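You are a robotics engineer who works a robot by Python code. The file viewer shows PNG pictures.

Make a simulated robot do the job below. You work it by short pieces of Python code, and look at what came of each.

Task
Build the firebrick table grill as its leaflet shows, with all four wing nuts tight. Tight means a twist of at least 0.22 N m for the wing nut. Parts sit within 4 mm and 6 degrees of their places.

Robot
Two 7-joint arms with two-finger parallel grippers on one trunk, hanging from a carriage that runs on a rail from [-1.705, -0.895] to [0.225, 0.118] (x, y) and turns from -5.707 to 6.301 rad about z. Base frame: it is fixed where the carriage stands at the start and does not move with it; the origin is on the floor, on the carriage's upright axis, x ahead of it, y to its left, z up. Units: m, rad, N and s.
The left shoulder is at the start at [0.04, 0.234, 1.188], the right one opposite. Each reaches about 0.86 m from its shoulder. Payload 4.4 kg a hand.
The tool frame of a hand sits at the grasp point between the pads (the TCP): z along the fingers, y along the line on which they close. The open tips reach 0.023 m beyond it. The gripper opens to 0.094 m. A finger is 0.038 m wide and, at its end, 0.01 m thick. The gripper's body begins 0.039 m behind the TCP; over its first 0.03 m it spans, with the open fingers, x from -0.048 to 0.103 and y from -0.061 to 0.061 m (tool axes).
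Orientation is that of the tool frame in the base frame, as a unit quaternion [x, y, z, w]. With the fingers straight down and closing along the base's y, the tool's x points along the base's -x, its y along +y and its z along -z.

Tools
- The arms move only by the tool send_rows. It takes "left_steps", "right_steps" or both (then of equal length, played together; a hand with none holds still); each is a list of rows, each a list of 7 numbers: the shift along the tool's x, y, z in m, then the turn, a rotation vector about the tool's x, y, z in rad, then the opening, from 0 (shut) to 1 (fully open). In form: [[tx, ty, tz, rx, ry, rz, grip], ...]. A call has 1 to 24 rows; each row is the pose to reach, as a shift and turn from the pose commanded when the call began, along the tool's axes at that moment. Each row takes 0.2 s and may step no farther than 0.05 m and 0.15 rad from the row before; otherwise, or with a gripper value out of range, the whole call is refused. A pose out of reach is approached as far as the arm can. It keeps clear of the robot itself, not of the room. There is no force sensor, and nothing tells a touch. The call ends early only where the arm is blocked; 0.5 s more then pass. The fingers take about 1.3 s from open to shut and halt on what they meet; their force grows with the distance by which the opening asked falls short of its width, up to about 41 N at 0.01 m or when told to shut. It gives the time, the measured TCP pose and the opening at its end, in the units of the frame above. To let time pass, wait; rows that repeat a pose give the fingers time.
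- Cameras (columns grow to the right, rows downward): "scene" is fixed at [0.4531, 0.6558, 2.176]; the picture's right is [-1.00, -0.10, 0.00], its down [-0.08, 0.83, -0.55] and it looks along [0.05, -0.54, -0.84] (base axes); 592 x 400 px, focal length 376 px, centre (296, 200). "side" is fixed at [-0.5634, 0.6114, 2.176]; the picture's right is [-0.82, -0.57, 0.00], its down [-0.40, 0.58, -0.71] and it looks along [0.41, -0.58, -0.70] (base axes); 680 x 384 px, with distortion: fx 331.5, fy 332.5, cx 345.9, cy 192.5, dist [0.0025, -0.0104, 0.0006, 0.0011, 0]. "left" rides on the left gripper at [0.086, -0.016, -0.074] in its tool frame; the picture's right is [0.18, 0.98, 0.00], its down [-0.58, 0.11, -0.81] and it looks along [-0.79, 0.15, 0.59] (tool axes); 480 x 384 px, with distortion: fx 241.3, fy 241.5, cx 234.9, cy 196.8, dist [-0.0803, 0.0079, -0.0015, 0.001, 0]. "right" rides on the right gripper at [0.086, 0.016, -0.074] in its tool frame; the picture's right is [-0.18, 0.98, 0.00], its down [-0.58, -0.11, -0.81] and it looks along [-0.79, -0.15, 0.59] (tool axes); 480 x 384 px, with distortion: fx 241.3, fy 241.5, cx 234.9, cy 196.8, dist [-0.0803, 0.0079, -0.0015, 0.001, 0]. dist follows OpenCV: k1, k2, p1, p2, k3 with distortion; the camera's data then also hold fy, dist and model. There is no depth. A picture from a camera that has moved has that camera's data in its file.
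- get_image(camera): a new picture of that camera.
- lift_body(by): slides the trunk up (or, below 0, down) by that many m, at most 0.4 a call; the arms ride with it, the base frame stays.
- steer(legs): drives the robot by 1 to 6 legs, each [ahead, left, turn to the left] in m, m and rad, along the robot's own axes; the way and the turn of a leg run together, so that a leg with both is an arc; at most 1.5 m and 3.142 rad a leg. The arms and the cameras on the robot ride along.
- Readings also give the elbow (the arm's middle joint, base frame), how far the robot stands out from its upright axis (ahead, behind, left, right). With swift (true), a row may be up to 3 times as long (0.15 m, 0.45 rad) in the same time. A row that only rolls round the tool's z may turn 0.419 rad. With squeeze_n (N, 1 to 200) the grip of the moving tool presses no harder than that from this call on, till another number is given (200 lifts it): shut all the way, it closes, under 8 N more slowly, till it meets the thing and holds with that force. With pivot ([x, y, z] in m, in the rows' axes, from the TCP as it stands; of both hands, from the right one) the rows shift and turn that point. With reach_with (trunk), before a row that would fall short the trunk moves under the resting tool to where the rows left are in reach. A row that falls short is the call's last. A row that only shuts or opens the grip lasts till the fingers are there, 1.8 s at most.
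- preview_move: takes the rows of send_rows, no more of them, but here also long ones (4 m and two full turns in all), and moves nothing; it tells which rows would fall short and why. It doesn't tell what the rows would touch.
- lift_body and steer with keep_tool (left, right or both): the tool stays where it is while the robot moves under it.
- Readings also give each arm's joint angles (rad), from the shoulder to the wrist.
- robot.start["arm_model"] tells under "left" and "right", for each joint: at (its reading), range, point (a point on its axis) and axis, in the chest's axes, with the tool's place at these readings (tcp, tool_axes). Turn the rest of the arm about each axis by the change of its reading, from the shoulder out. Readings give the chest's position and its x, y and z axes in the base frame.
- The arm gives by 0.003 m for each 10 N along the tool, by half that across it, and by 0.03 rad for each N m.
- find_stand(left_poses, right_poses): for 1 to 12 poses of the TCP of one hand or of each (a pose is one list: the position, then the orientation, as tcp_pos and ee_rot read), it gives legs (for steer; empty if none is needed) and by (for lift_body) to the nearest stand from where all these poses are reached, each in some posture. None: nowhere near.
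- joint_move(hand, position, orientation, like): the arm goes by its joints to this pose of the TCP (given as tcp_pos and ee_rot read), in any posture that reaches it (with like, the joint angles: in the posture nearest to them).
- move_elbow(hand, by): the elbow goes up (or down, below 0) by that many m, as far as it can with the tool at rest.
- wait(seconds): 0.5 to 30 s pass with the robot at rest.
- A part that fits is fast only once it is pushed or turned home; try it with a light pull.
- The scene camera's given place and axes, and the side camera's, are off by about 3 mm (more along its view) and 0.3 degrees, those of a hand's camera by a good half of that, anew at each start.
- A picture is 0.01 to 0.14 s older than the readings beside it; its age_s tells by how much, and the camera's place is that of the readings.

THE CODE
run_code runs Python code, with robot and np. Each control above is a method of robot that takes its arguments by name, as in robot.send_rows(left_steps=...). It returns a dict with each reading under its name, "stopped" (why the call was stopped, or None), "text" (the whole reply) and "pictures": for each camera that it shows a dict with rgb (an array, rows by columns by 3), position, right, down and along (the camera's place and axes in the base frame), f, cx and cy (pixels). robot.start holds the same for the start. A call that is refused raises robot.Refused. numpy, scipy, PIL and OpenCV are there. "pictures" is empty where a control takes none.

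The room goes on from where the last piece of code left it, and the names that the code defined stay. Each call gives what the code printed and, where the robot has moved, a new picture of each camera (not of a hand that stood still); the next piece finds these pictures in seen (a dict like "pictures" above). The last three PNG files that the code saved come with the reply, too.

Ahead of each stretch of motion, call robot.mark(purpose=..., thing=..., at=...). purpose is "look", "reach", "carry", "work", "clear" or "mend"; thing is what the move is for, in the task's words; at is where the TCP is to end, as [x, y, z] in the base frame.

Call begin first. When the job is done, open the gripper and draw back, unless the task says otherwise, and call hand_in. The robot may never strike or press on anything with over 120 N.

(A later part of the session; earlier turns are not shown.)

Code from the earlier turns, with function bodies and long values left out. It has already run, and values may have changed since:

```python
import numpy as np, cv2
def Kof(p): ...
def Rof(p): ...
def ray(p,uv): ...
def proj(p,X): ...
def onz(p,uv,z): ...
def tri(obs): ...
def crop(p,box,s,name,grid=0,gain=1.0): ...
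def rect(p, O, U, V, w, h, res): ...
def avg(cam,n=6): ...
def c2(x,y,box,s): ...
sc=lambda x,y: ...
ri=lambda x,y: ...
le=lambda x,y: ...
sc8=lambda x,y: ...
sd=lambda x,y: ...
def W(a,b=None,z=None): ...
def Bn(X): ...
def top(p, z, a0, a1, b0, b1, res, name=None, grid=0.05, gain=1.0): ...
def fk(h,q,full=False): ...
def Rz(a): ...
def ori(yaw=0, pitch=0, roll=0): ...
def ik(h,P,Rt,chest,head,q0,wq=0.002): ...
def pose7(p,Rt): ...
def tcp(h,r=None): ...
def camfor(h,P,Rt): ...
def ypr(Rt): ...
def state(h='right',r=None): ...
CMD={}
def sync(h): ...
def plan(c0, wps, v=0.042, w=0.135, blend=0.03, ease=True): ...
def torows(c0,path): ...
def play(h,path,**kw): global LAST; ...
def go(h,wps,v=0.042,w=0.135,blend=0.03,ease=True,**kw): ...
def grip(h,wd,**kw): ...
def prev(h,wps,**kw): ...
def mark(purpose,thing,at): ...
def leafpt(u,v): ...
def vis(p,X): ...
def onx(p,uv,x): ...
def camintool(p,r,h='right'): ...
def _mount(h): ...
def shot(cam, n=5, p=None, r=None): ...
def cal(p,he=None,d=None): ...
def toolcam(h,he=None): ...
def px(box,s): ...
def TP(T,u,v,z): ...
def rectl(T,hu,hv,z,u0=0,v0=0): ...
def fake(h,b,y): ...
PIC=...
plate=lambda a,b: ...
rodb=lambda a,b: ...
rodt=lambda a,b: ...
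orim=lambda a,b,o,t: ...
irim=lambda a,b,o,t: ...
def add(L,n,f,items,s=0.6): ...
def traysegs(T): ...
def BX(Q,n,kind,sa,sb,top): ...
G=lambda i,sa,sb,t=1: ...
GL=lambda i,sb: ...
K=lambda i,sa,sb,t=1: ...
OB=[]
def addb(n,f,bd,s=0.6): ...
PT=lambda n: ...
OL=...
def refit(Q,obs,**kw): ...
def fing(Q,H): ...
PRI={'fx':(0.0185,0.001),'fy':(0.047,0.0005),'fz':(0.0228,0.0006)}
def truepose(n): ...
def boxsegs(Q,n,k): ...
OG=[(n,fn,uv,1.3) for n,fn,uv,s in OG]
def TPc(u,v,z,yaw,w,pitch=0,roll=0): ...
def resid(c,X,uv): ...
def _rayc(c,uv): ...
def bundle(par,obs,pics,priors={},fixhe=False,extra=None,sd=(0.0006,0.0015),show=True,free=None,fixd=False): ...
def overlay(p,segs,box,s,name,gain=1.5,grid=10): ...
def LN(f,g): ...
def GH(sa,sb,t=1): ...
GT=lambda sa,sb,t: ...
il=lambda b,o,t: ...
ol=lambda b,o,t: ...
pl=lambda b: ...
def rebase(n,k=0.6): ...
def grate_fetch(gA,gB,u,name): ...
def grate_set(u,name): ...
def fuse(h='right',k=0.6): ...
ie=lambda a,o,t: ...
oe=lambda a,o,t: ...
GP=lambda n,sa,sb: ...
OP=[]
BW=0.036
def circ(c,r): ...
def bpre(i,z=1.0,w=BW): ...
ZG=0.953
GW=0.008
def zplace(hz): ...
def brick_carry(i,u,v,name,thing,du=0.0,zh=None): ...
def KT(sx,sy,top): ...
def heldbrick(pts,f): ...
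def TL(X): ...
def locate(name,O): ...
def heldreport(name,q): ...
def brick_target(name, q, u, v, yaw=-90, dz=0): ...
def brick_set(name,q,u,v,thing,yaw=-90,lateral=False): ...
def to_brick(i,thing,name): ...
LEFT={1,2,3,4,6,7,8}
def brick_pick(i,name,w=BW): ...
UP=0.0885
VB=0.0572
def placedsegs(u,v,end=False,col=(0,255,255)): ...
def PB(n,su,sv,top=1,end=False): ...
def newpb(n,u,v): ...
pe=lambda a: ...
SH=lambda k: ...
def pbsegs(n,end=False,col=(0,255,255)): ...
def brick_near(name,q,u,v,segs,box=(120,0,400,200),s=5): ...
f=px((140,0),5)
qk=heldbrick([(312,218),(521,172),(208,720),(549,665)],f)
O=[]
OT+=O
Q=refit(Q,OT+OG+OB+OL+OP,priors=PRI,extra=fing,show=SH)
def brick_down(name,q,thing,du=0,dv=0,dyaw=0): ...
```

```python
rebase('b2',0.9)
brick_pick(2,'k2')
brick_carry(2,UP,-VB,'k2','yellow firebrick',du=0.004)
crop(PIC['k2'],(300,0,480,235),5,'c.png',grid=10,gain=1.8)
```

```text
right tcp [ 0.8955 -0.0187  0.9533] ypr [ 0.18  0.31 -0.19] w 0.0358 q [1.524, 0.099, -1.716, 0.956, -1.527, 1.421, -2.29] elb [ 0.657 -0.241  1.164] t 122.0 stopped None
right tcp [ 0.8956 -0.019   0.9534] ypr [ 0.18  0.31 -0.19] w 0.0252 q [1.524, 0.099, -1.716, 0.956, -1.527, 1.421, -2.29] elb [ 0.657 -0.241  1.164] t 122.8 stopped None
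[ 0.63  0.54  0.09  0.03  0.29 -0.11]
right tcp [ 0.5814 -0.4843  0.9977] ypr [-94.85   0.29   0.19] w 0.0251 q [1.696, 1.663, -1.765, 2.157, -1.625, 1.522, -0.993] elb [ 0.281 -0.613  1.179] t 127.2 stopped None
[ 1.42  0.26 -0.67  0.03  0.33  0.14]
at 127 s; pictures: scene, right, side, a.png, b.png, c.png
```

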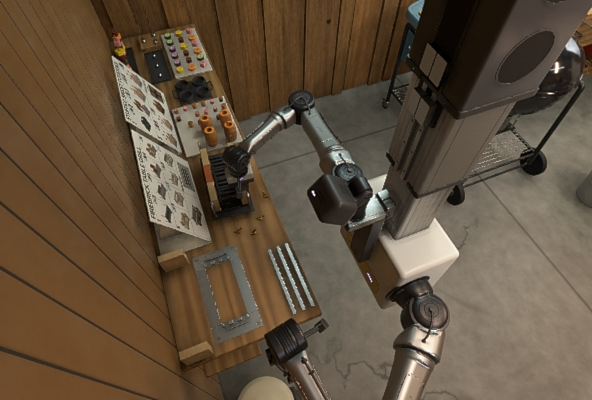

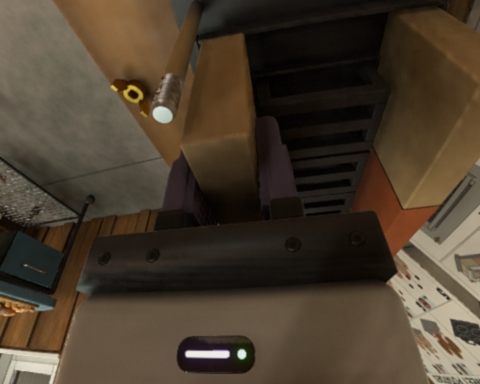

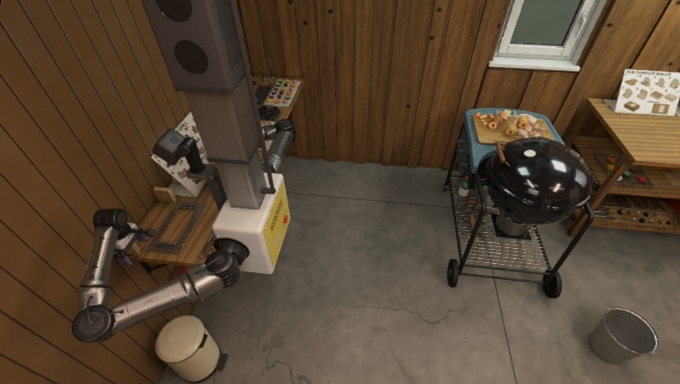

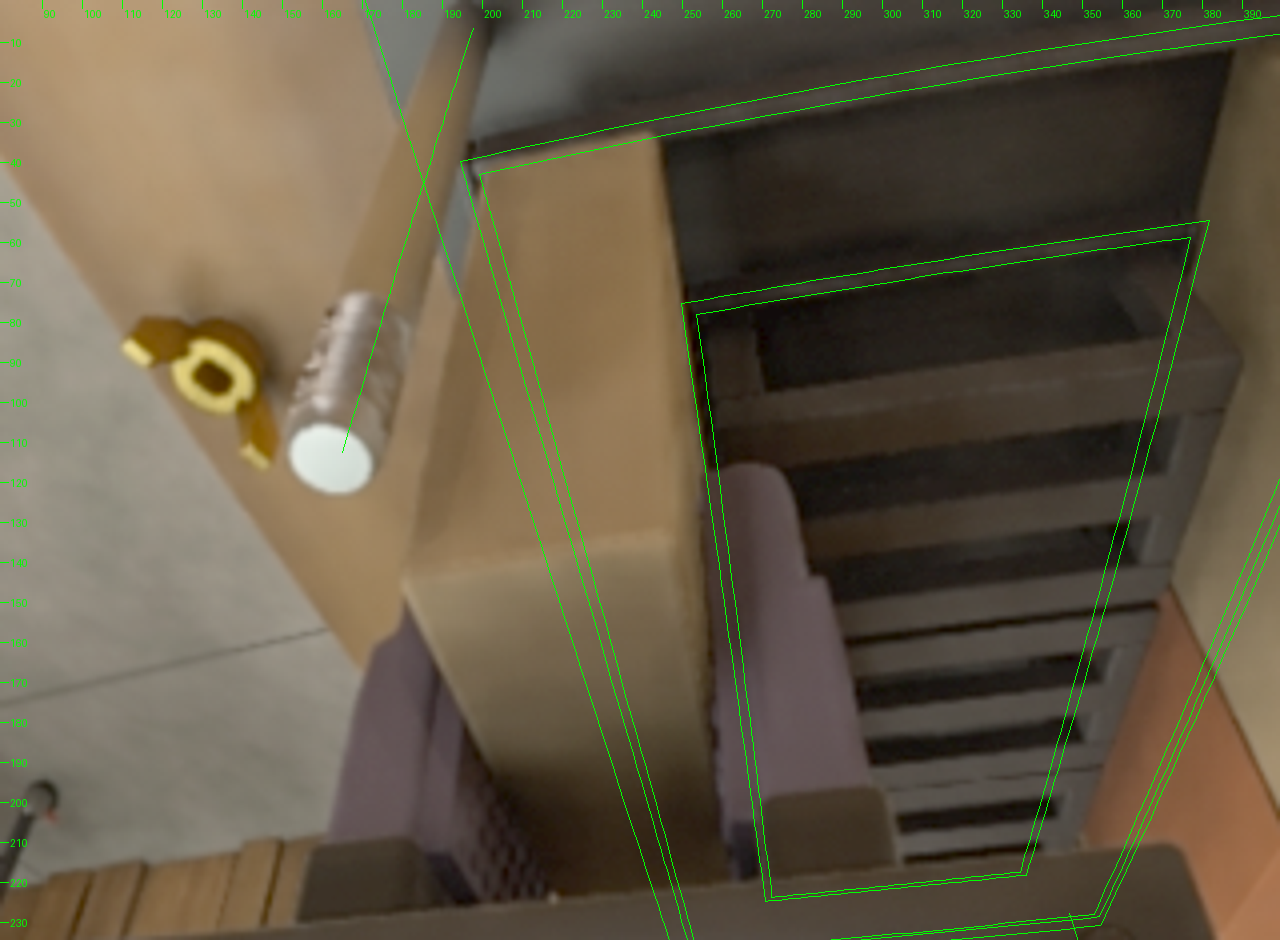

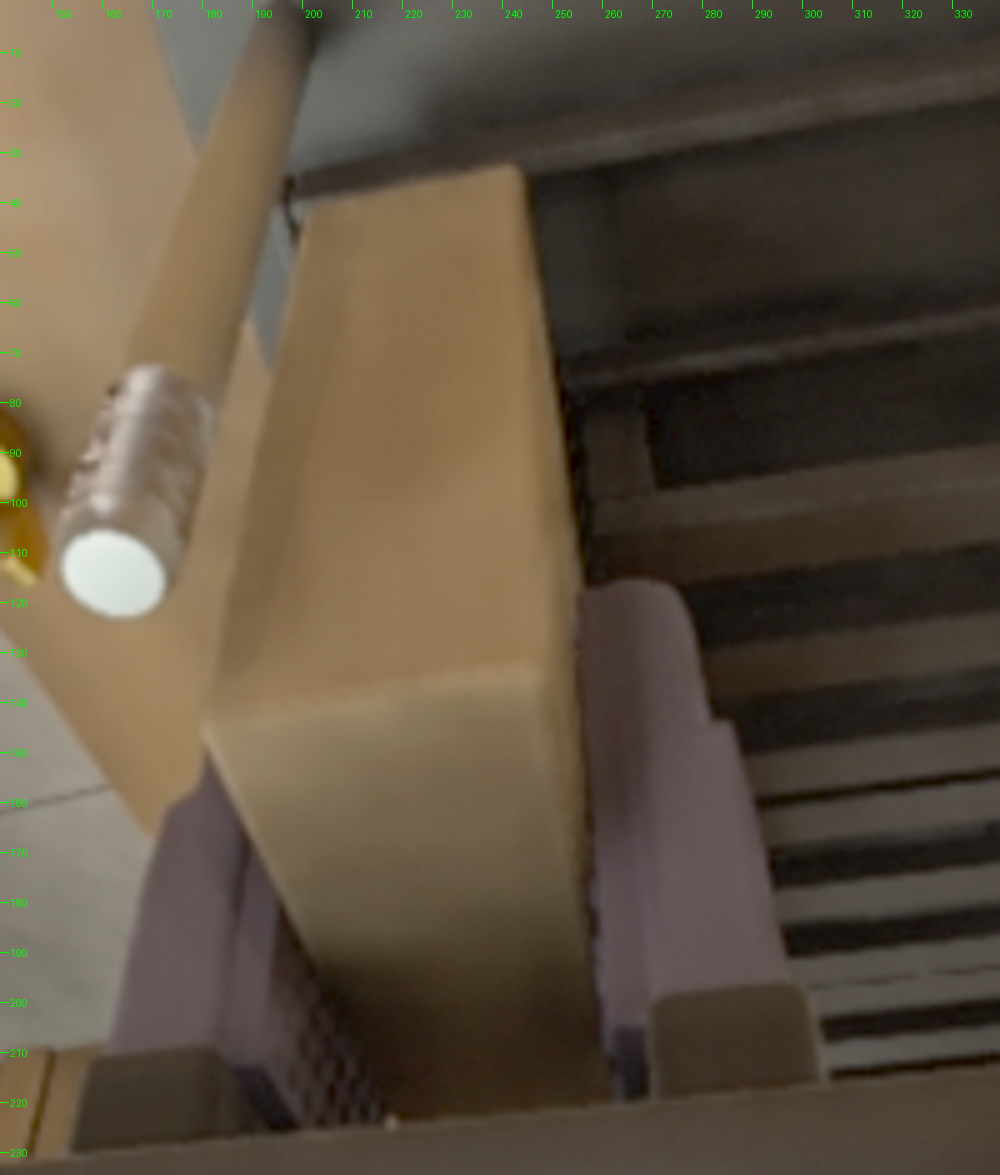

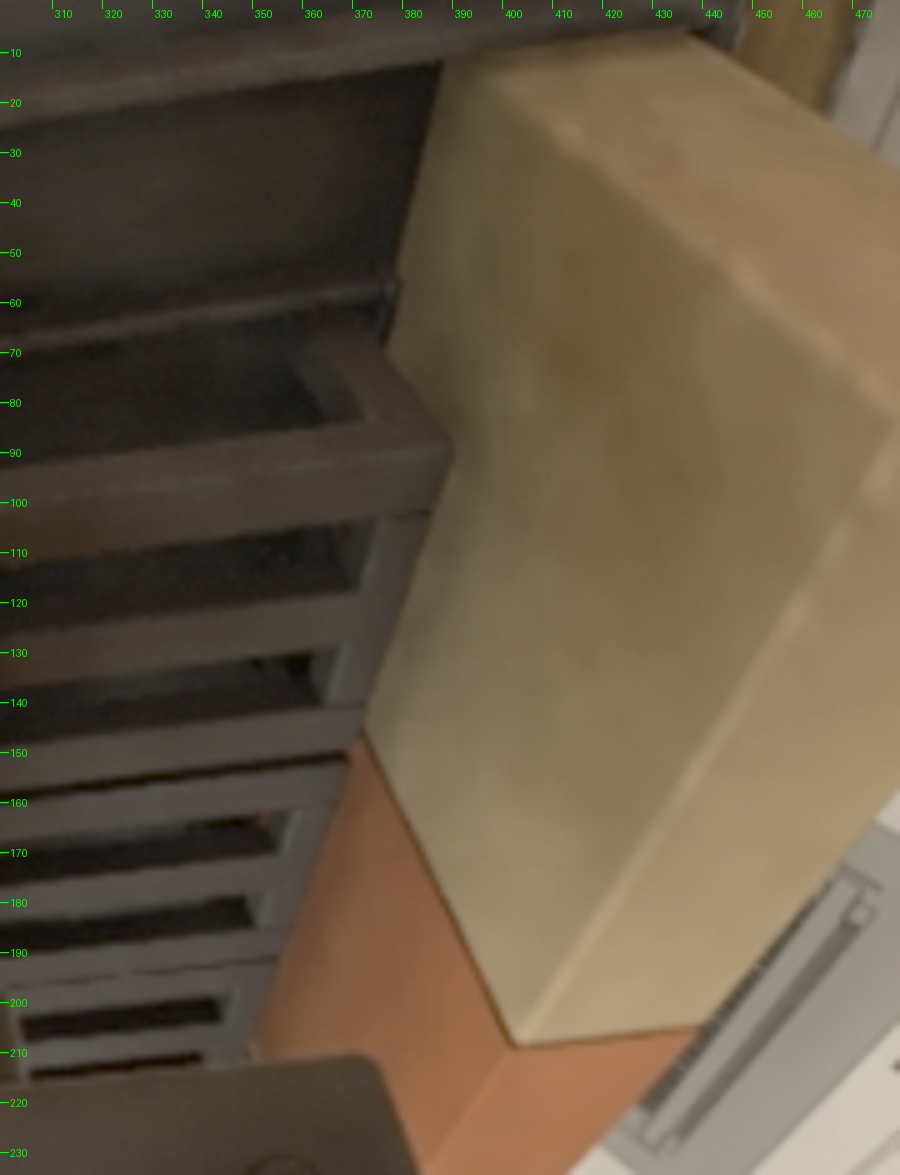

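```python
f=px((140,0),5)
qk=heldbrick([(305,211),(521,163),(201,728),(546,662)],f)
newpb('YB1',0.088,0.057)
O=[]; add(O,'k2',f,[(rodt(1,-1),(114,574)),(LN(rodb(1,-1),rodt(1,-1)),(240,150)),(pl(-1),(160,40)),(pl(-1),(265,355)),(oe(1,0,1),(600,164)),(oe(1,0,1),(950,101)),(oe(1,1,1),(600,142)),(oe(1,1,1),(950,80)),(ie(1,0,1),(800,352)),(orim(1,-1,1,0),(288,178))],0.7)
add(O,'k2',px((300,0),5),[(PB('YB1',-1,-1),(517,1046)),(PB('YB1',-1,1),(700,1023)),(PB('YB1',1,-1),(897,425)),(LN(PB('YB1',-1,-1,1),PB('YB1',-1,-1,0)),(370,745)),(LN(PB('YB1',1,1,1),PB('YB1',1,1,0)),(800,102)),(LN(PB('YB1',1,-1,1),PB('YB1',1,-1,0)),(570,133))],0.9)
OT+=O
Q=refit(Q,OT+OG+OB+OL+OP,priors=PRI,extra=fing,show=SH)
heldreport('k2',qk)
brick_near('k2',qk,0.0880,-0.0573,pbsegs('YB1'),box=(100,0,380,200))
```

```text
kx -0.0054(0.4), ky -0.0001(0.2), kz -0.0116(0.7), kr 0.0002(2.7), kp 0.0082(4.5), kw -0.0008(2.0)
rms px 0.71 worst [('toolright', 2, array([-0.5, -1.2])), ('toolright', 3, array([0.7, 1.1])), ('toolright', 1, array([-0.6,  0.4])), ('toolright', 0, array([ 0.3, -0.3]))]
A 0.6288(0.2), B -0.5873(0.5), yaw -0.0835(1.5), z 0.9048(0.8), pu 0.1637(0.4), pv 0.0819(0.2), ru 0.1505(0.3), rv 0.0679(0.2), rh 0.1051(0.5), ou 0.1337(0.3), ov 0.0706(0.2), oh 0.0098(0.3), iu 0.1035(0.3), iv 0.0412(0.2), ih 0.0065(0.4), t 0.0024(0.1), zt 0.8784(0.9), ga 0.0390(0.2), gb 0.0243(0.1), gh 0.0379(0.3), ba 0.0436(0.1), bb 0.0123(0.1), bh 0.0869(0.3), RBu -0.0005(0.4), RBv 0.0572(0.2), RBr 0.0033(3.3), RFu -0.0003(0.4), RFv -0.0583(0.3), RFr -0.0036(4.4), YB2u -0.0881(0.8), YB2v 0.0578(0.5), YB2r -0.0048(6.9), YB1u 0.0886(0.5), YB1v 0.0573(0.6), YB1r 0.0066(5.2)
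rms px 0.50 worst [('l1', 295, array([0.7, 2.2])), ('k6', 104, array([2., 0.])), ('l0', 183, array([-0.2,  1.9])), ('k2', 164, array([-1.8,  0.1]))]
left [-0.8 -0.1  1.2 -1.   0.2 -1.1]
right [ 3.9  1.1 -1.5  0.2 -4.6  1.3]
scene [-1.5  0.9  1.3 -1.   2.3  3.3]
bottom near [137.8 -54.9  17.5]
bottom far [ 50.5 -54.9  17.3]
top near [137.6 -55.1 104.4]
top far [ 50.3 -55.  104.2]
right tcp [ 0.5781 -0.4896  0.9936] ypr [-94.69   0.29   0.19] w 0.0251 q [1.689, 1.679, -1.766, 2.154, -1.63, 1.513, -1.011] elb [ 0.274 -0.611  1.176] t 128.1 stopped None
[-1.01  0.49  1.33  0.13 -0.14  0.14]
bottom near [132.2 -58.3  13.9]
bottom far [ 44.9 -58.   13.7]
top near [132.  -58.5 100.8]
top far [ 44.7 -58.3 100.6]
at 128 s; pictures: scene, right, side, a.png, b.png
```

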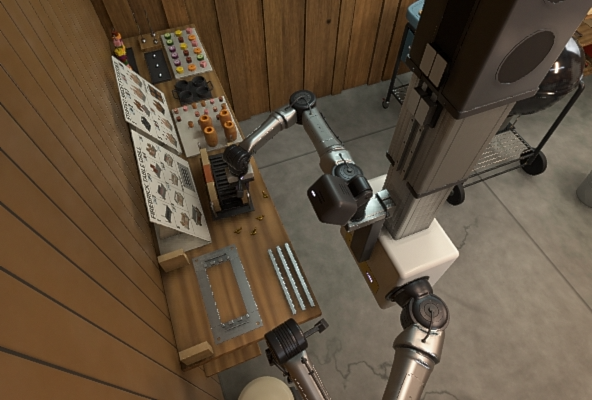

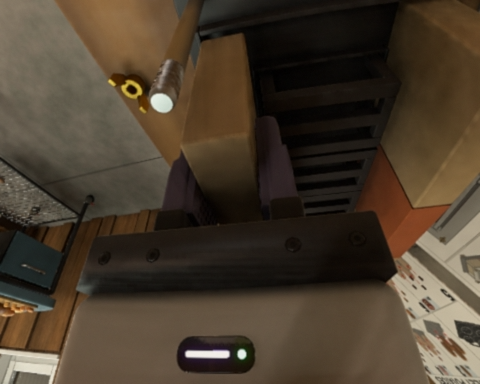

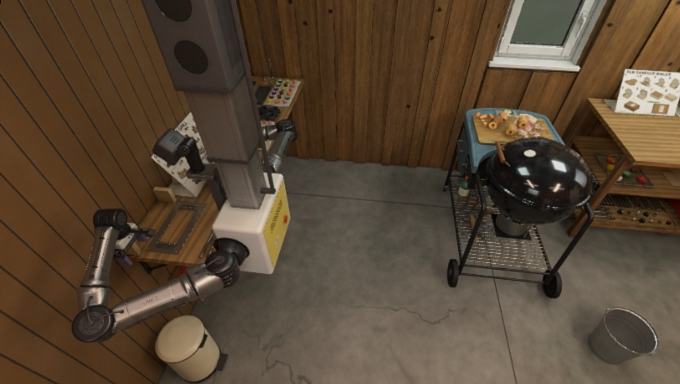

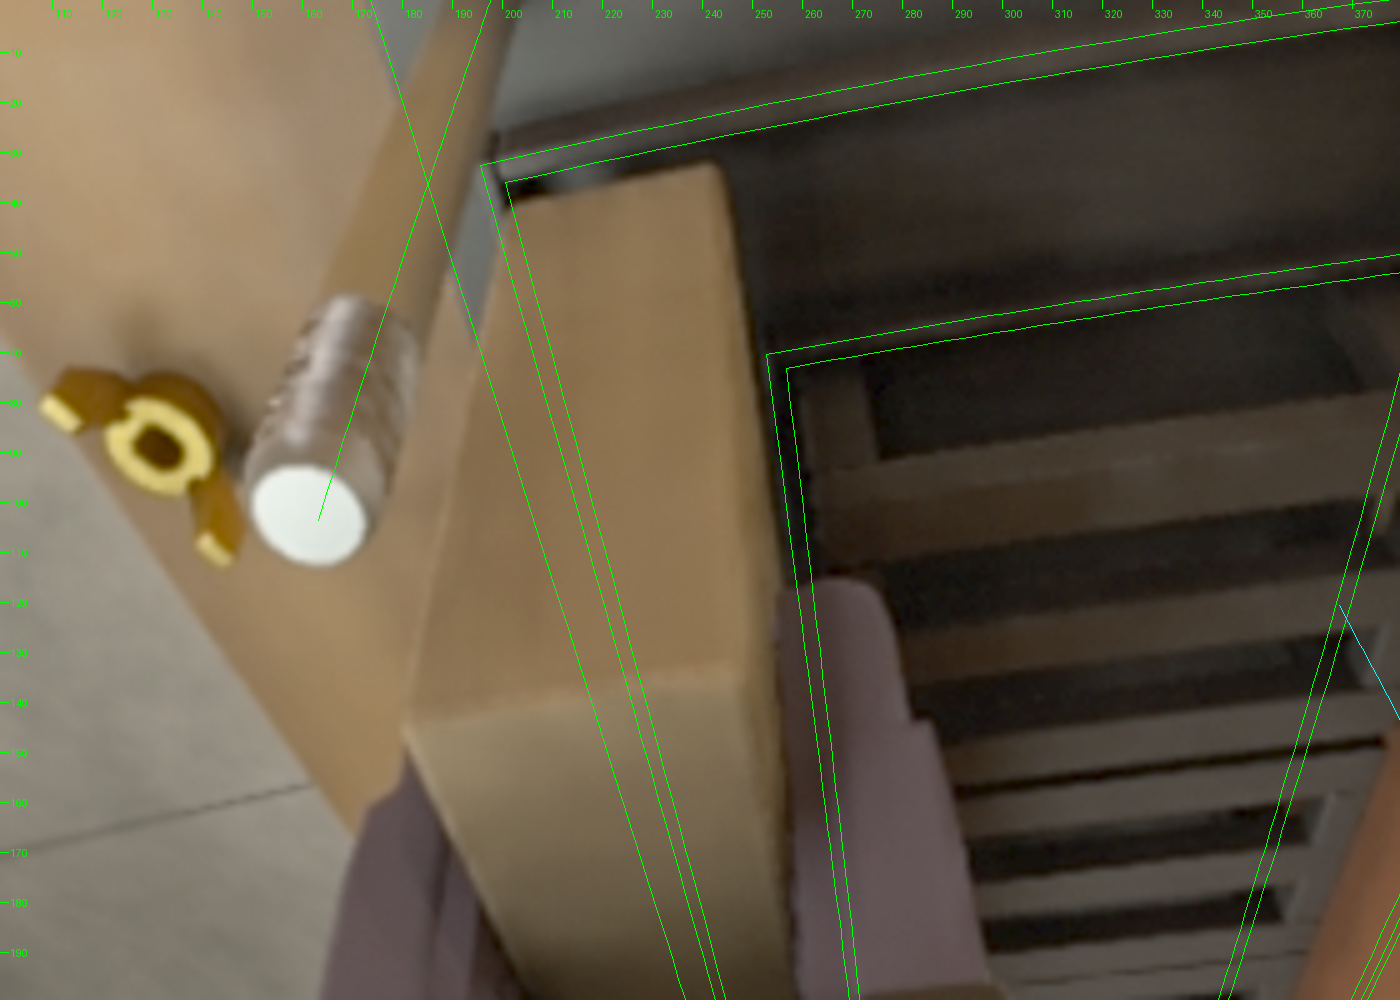

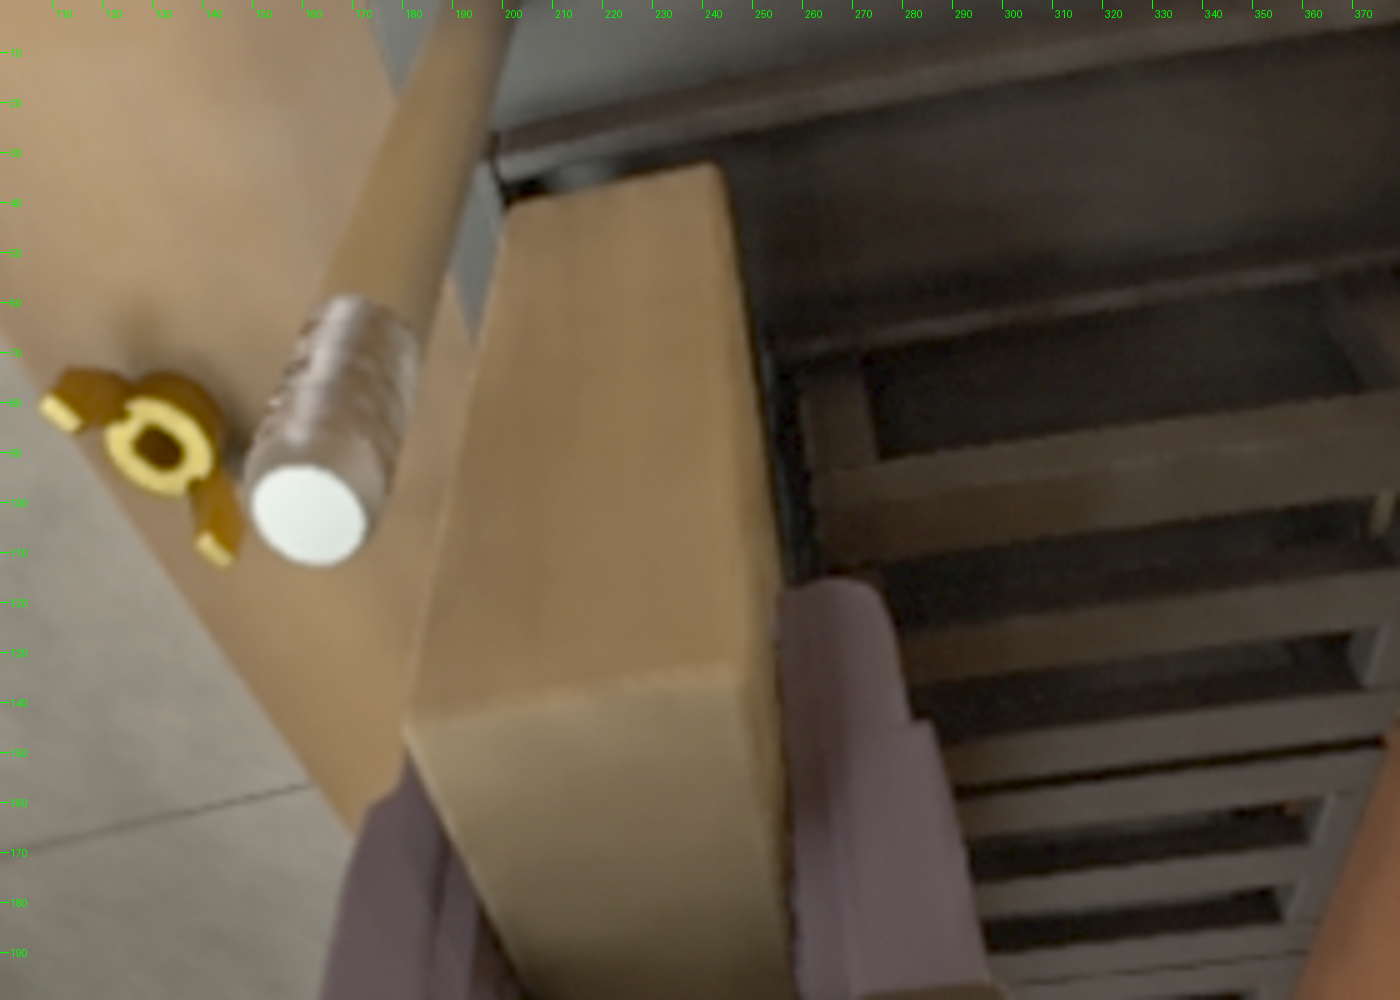

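```python
brick_down('k2b',qk,'yellow firebrick',dv=0.0006)
to_brick(1,'yellow firebrick','b1')
```

```text
bottom near [132.2 -58.3  13.9]
bottom far [ 44.9 -58.   13.7]
top near [132.  -58.5 100.8]
top far [ 44.7 -58.3 100.6]
right tcp [ 0.578  -0.4883  0.9805] ypr [-94.85   0.13  -0.19] w 0.0251 q [1.662, 1.672, -1.787, 2.149, -1.648, 1.477, -1.007] elb [ 0.278 -0.608  1.177] t 129.4 stopped None
bottom near [132.6 -59.    0.5]
bottom far [ 45.3 -59.    0.1]
top near [132.1 -58.7  87.4]
top far [ 44.8 -58.7  87. ]
right tcp [ 0.5779 -0.4882  0.9806] ypr [-94.85   0.29  -0.22] w 0.0357 q [1.66, 1.672, -1.785, 2.149, -1.649, 1.475, -1.005] elb [ 0.278 -0.608  1.177] t 130.4 stopped None
open [-2.05  0.68  2.27  0.01 -0.18 -0.21]
right tcp [0.8964 0.0278 1.004 ] ypr [ 0.18 -0.25 -0.06] w 0.0357 q [1.581, -0.024, -1.689, 0.831, -1.48, 1.492, -2.297] elb [ 0.658 -0.198  1.19 ] t 134.5 stopped None
[ 1.79 -0.68  1.5  -0.13 -0.2  -0.01]
at 134 s; pictures: scene, right, side, c.png, a.png
```

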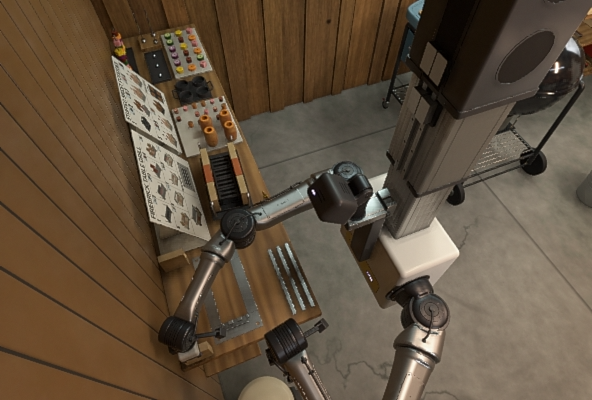

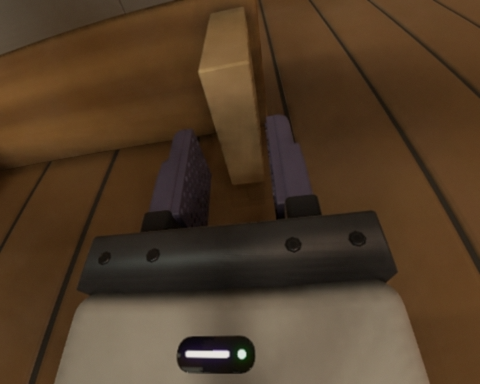

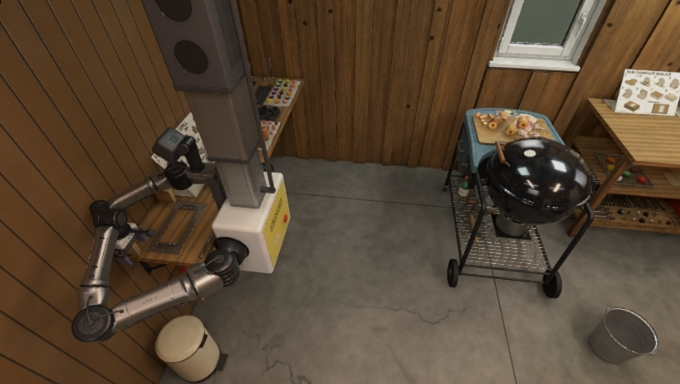

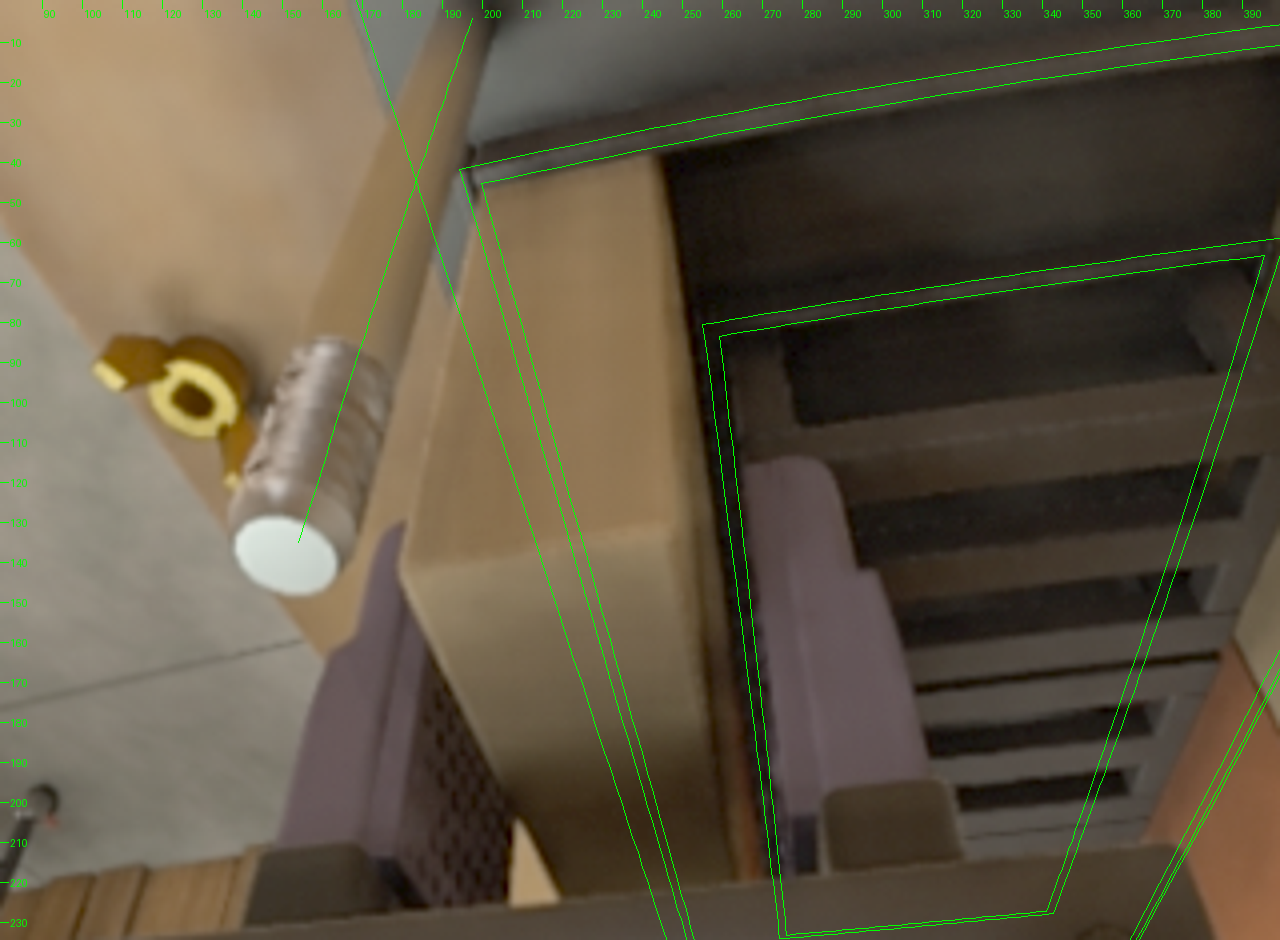

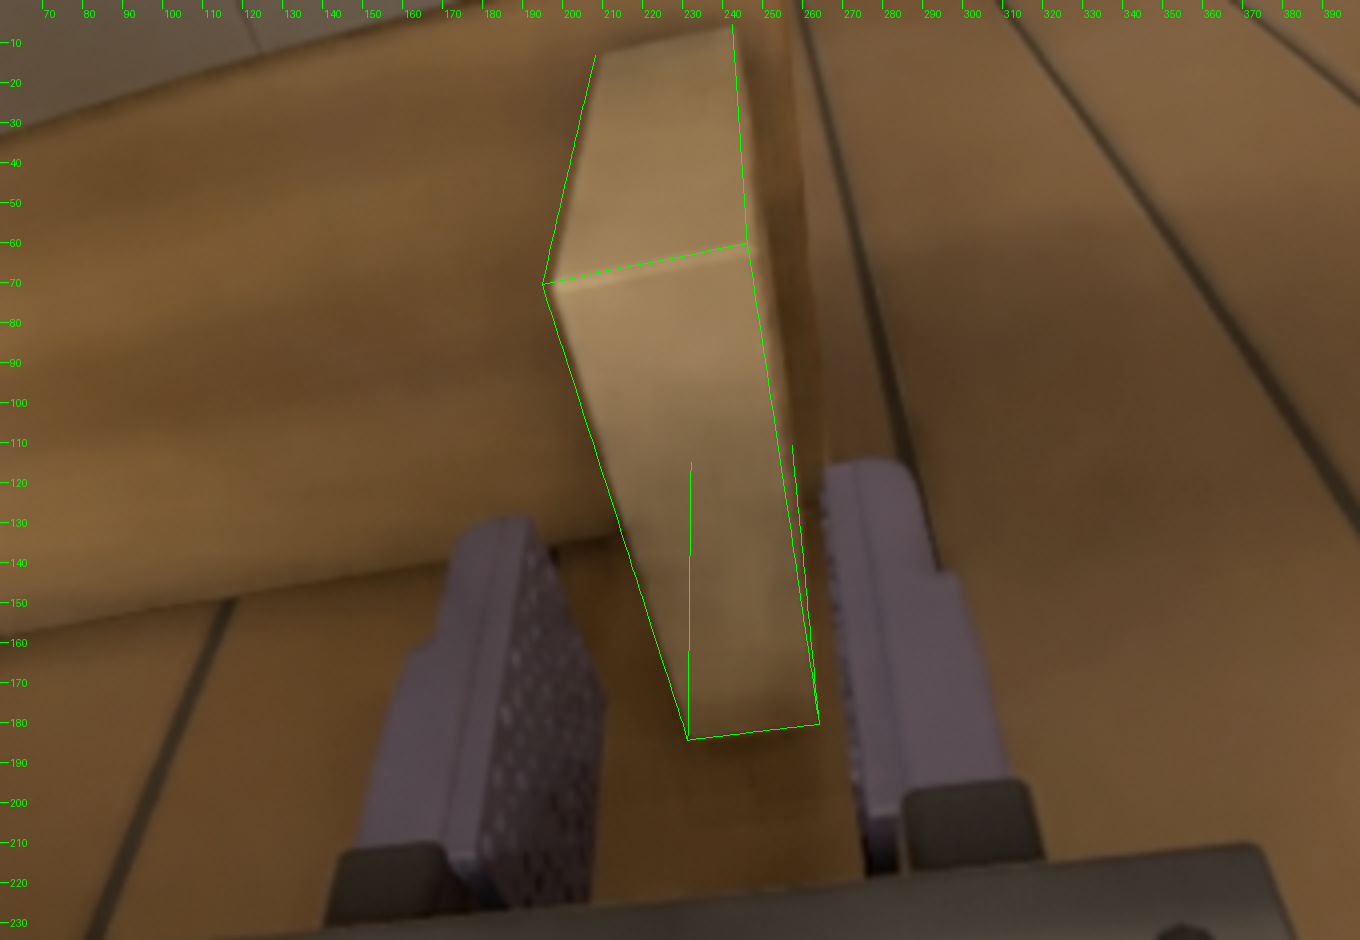

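```python
rebase('b1',0.9)
b=[0.8975,Q['b1B']+0.0003,ZG,0.2,0,0,BW]
go('right',b,v=0.025); grip('right',GW); PIC['k1h']=shot('right'); print(rebase('k1h',0.6)); LEFT.discard(1)
UE=0.1198
h=TPc(-UE,0.003,1.076,-180,GW)
wp=[[b[0],b[1],1.0,0.2,0,0,GW],[0.81,-0.03,1.07,-20,0,0,GW],TPc(0.19,0.02,1.11,-115,GW),TPc(-UE+0.01,0.003,1.11,-178,GW),h]
mark('carry','yellow firebrick',TPc(-UE,0.003,0.98,-180,GW))
go('right',wp,blend=0.04)
PIC['k1']=shot('right'); print(rebase('k1',0))
newpb('YF2',-0.0882,-0.0572); newpb('YF1',0.0885,-0.0577)
overlay(PIC['k1'],traysegs(Q)+pbsegs('YB2')+pbsegs('YF2'),(60,0,400,235),4,'a.png',gain=1.5)
crop(PIC['k1'],(100,0,360,200),5,'b.png',grid=10,gain=1.5)
crop(PIC['k1h'],(140,0,340,200),5,'c.png',grid=10,gain=1.5)
```

```text
right tcp [0.8983 0.0271 0.953 ] ypr [ 0.07 -0.11  0.03] w 0.0357 q [1.506, -0.047, -1.716, 0.778, -1.513, 1.426, -2.321] elb [ 0.658 -0.184  1.158] t 135.7 stopped None
right tcp [0.898  0.0273 0.9531] ypr [-0.04  0.33 -0.08] w 0.0248 q [1.51, -0.044, -1.719, 0.791, -1.518, 1.421, -2.313] elb [ 0.654 -0.186  1.163] t 136.4 stopped None
[ 0.48 -0.41 -0.05 -0.11  0.38 -0.09]
right tcp [ 0.6219 -0.708   1.0723] ypr [175.04   0.07  -0.25] w 0.0247 q [1.796, 1.576, -1.656, 1.365, -1.597, 1.707, -0.129] elb [ 0.312 -0.611  1.19 ] t 143.0 stopped None
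[-0.39 -1.04 -3.27 -0.09  0.13 -0.25]
at 143 s; pictures: scene, right, side, a.png, b.png, c.png
```

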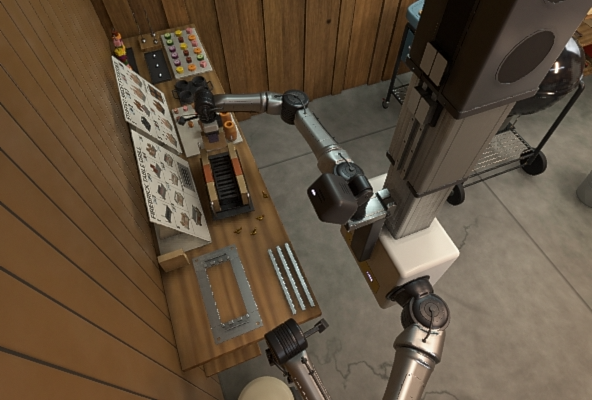

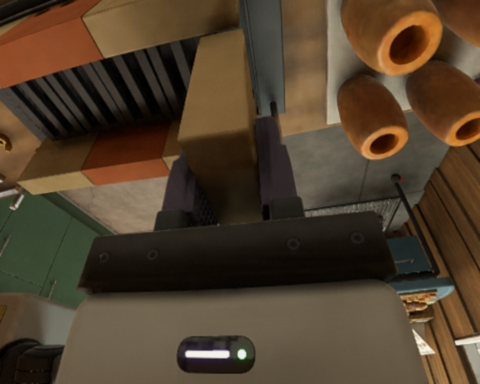

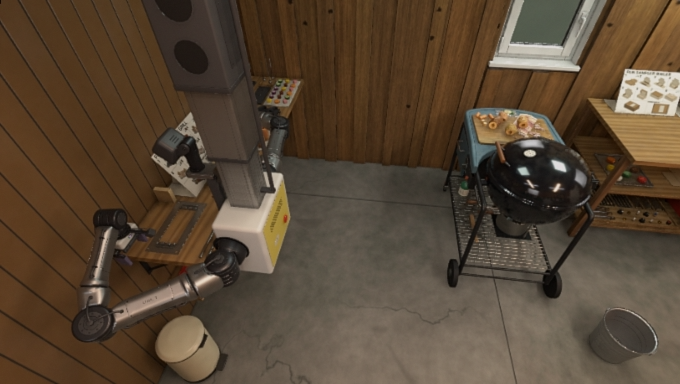

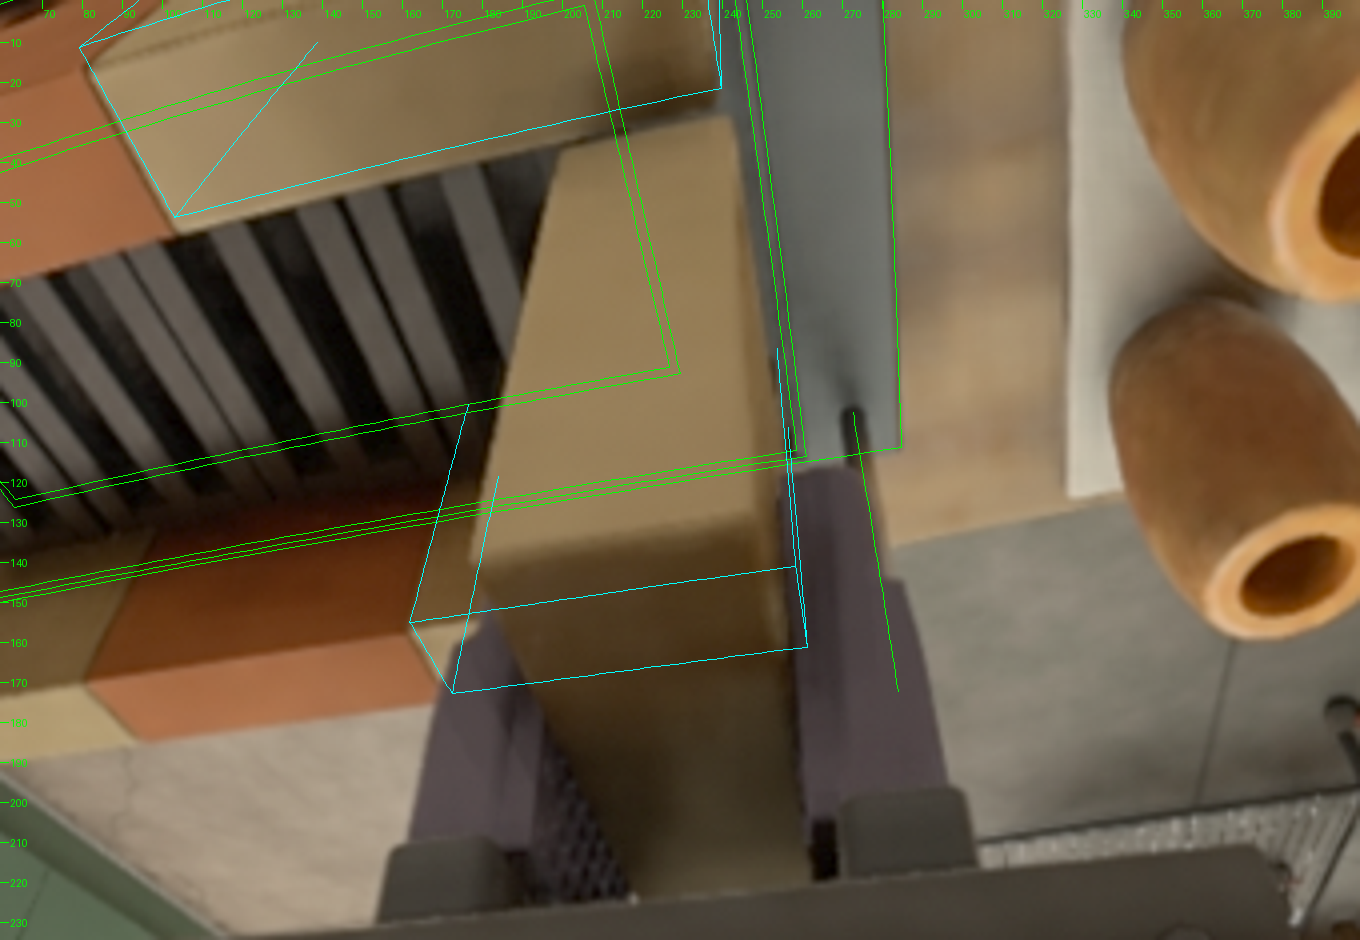

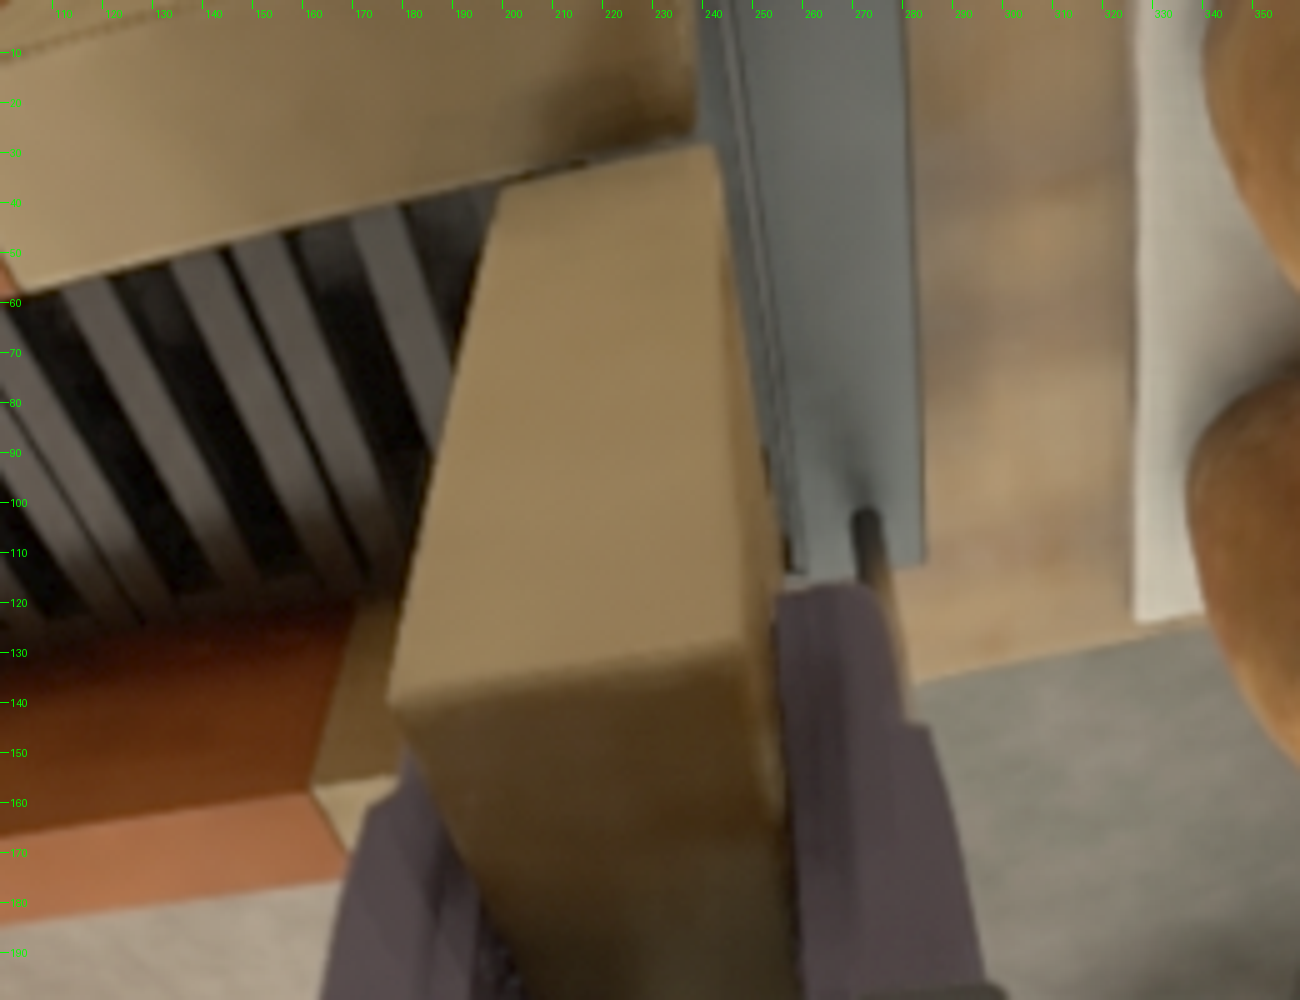

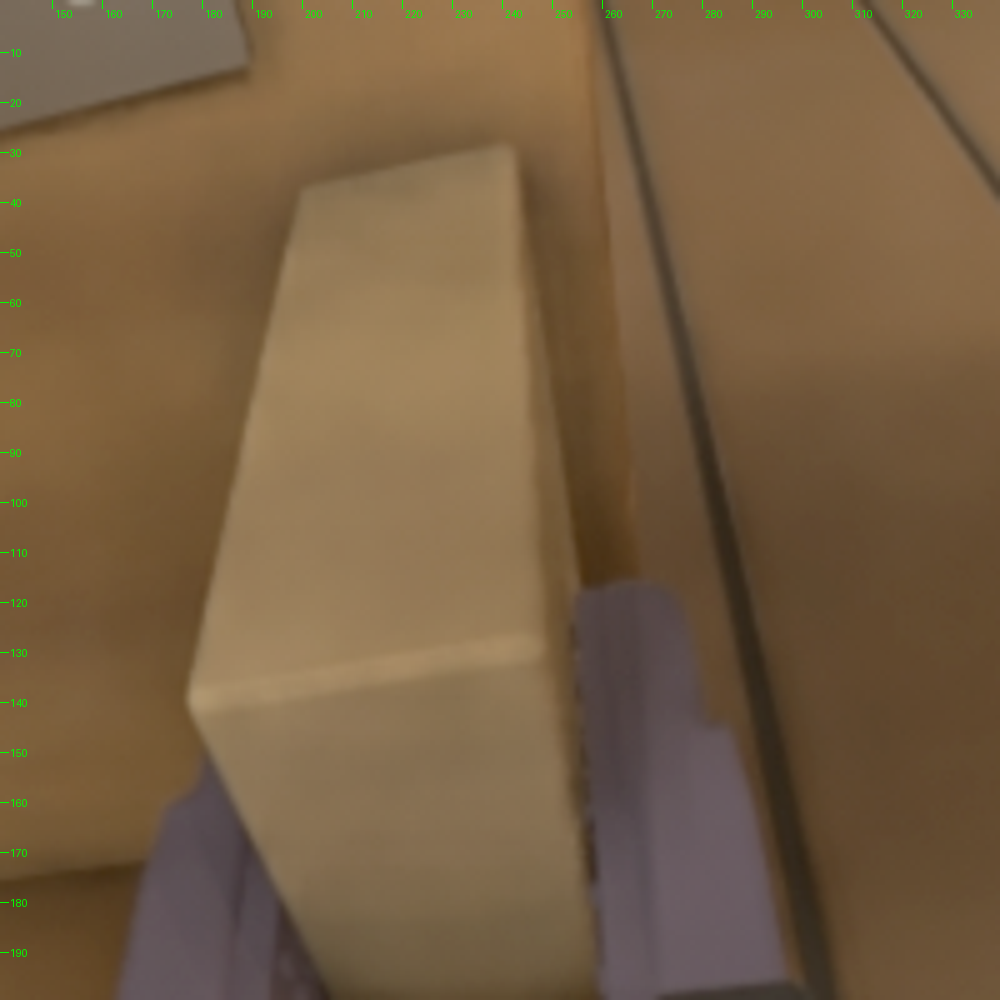

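```python
f=px((100,0),5)
O=[]; add(O,'k1',f,[(PB('YB2',1,-1),(20,295)),(PB('YB2',-1,-1),(699,132)),(LN(PB('YB2',1,-1),PB('YB2',-1,-1)),(400,201)),(LN(PB('YB2',1,1),PB('YB2',-1,1)),(150,6)),(PB('YF2',1,1),(312,789)),
 (LN(PB('RF',1,1),PB('RF',-1,1)),(100,822)),(LN(PB('RF',1,-1),PB('RF',-1,-1)),(100,912)),(LN(PB('RF',1,-1),PB('RF',-1,-1)),(320,883)),(plate(-1,-1),(928,562)),(pe(-1),(906,20)),(rodb(-1,-1),(866,518)),(orim(-1,-1,1,1),(808,572))],0.7)
add(O,'k1',px((60,0),4),[(PB('RF',1,1),(85,680)),(PB('RF',1,-1),(138,742)),(PB('YB2',1,1),(87,70))],0.8)
add(O,'k4bo',px((80,0),4),[(PB('RF',-1,-1),(388,599)),(PB('RF',-1,1),(668,556)),(LN(PB('YF2',1,-1),PB('YF2',-1,-1)),(480,745)),(LN(PB('YF2',1,-1),PB('YF2',-1,-1)),(415,605)),(oe(-1,0,1),(1100,585)),(pe(-1),(1100,652)),(LN(PB('RF',1,-1),PB('RF',-1,-1)),(115,20))],0.9)
OT+=O
Q=refit(Q,OT+OG+OB+OL+OP,priors=PRI,extra=fing,show=SH)
def heldbrick(pts,f,kx=-0.006,kp=(0,0.015)):
    O=[]; add(O,'toolright',f,[(KT(*k),xy) for k,xy in zip([(1,-1,0),(1,1,0),(1,-1,1),(1,1,1)],pts) if xy],0.6)
    q=dict(Q,kx=kx,ky=0,kz=-0.012,kr=0,kp=0,kw=0)
    q,_,_=bundle(q,O,PIC,fixhe=True,free=['kx','ky','kz','kr','kp','kw'],priors={'ky':(0,0.0004),'kr':(0,0.004),'kw':(0,0.002),'kp':kp,'kz':(-0.012,0.001),'kx':(kx,0.002)})
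    return q
qk=heldbrick([(502,187),(716,141),(386,700),(748,640)],f,-0.003,(np.radians(truepose('k1h')[4]),0.003))
heldreport('k1',qk); print(rebase('k1',0))
```

```text
A 0.6288(0.2), B -0.5871(0.4), yaw -0.0835(1.4), z 0.9050(0.8), pu 0.1637(0.3), pv 0.0819(0.2), ru 0.1505(0.3), rv 0.0678(0.2), rh 0.1050(0.4), ou 0.1336(0.3), ov 0.0706(0.2), oh 0.0097(0.3), iu 0.1035(0.3), iv 0.0412(0.2), ih 0.0065(0.4), t 0.0024(0.1), zt 0.8785(0.9), ga 0.0390(0.2), gb 0.0243(0.1), gh 0.0379(0.3), ba 0.0436(0.1), bb 0.0123(0.1), bh 0.0870(0.3), RBu -0.0005(0.3), RBv 0.0571(0.2), RBr 0.0029(3.2), RFu -0.0001(0.3), RFv -0.0583(0.3), RFr -0.0084(3.7), YB2u -0.0874(0.4), YB2v 0.0566(0.4), YB2r 0.0001(4.2), YB1u 0.0887(0.5), YB1v 0.0572(0.6), YB1r 0.0073(5.2), YF2u -0.0879(0.7), YF2v -0.0572(0.4), YF2r -0.0005(7.5), YF1u 0.0885(1.5), YF1v -0.0577(1.0), YF1r 0.0000(8.0)
rms px 0.52 worst [('k4', 140, array([2.4, 0. ])), ('k1', 184, array([ 2.3, -0. ])), ('k6', 104, array([2.2, 0. ])), ('l1', 317, array([0.6, 2.2]))]
left [-0.7  0.   1.1 -1.   0.2 -1.1]
right [ 4.1  1.1 -1.6 -0.2 -4.8  1.3]
scene [-1.5  0.8  1.2 -0.9  2.3  3.3]
kx -0.0025(0.3), ky 0.0001(0.2), kz -0.0125(0.5), kr 0.0004(2.5), kp 0.0071(2.4), kw -0.0001(1.9)
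rms px 0.17 worst [('toolright', 2, array([ 0.1, -0.3])), ('toolright', 3, array([-0.1,  0.3])), ('toolright', 0, array([-0.1,  0. ])), ('toolright', 1, array([0., 0.]))]
bottom near [-120.8   44.9   92.9]
bottom far [-120.7  -42.4   92.5]
top near [-121.2   44.5  179.9]
top far [-121.1  -42.8  179.5]
[ 0.3  -0.97 -3.73 -0.07  0.14 -0.25]
at 143 s; pictures: none, as the robot has not moved
```

```python
rebase('k1',0.95)
t=brick_target('k1',qk,-0.1198,-0.0003,yaw=-180,dz=0.0905); t2=t.copy(); t2[2]-=0.0095
play('right',np.vstack([[t,t],plan(t,[t2],v=0.005)])); state()
PIC['k1b']=shot('right'); print(rebase('k1b',0)); heldreport('k1b',qk)
overlay(PIC['k1b'],traysegs(Q)+pbsegs('YB2')+pbsegs('YF2'),(100,0,360,200),5,'a.png',gain=1.5)
crop(PIC['k1b'],(100,0,360,200),5,'b.png',grid=10,gain=1.5)
```

```text
right tcp [ 0.6204 -0.707   1.067 ] ypr [175.04  -0.31   0.18] w 0.0247 q [1.782, 1.587, -1.662, 1.388, -1.597, 1.682, -0.119] elb [ 0.31  -0.612  1.192] t 144.1 stopped None
[-0.55 -0.06  6.6  -0.11 -0.69  0.12]
bottom near [-120.1   43.7   88.1]
bottom far [-120.   -43.6   87. ]
top near [-120.    42.7  175.1]
top far [-119.8  -44.6  174.1]
at 144 s; pictures: scene, right, side, a.png, b.png
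```

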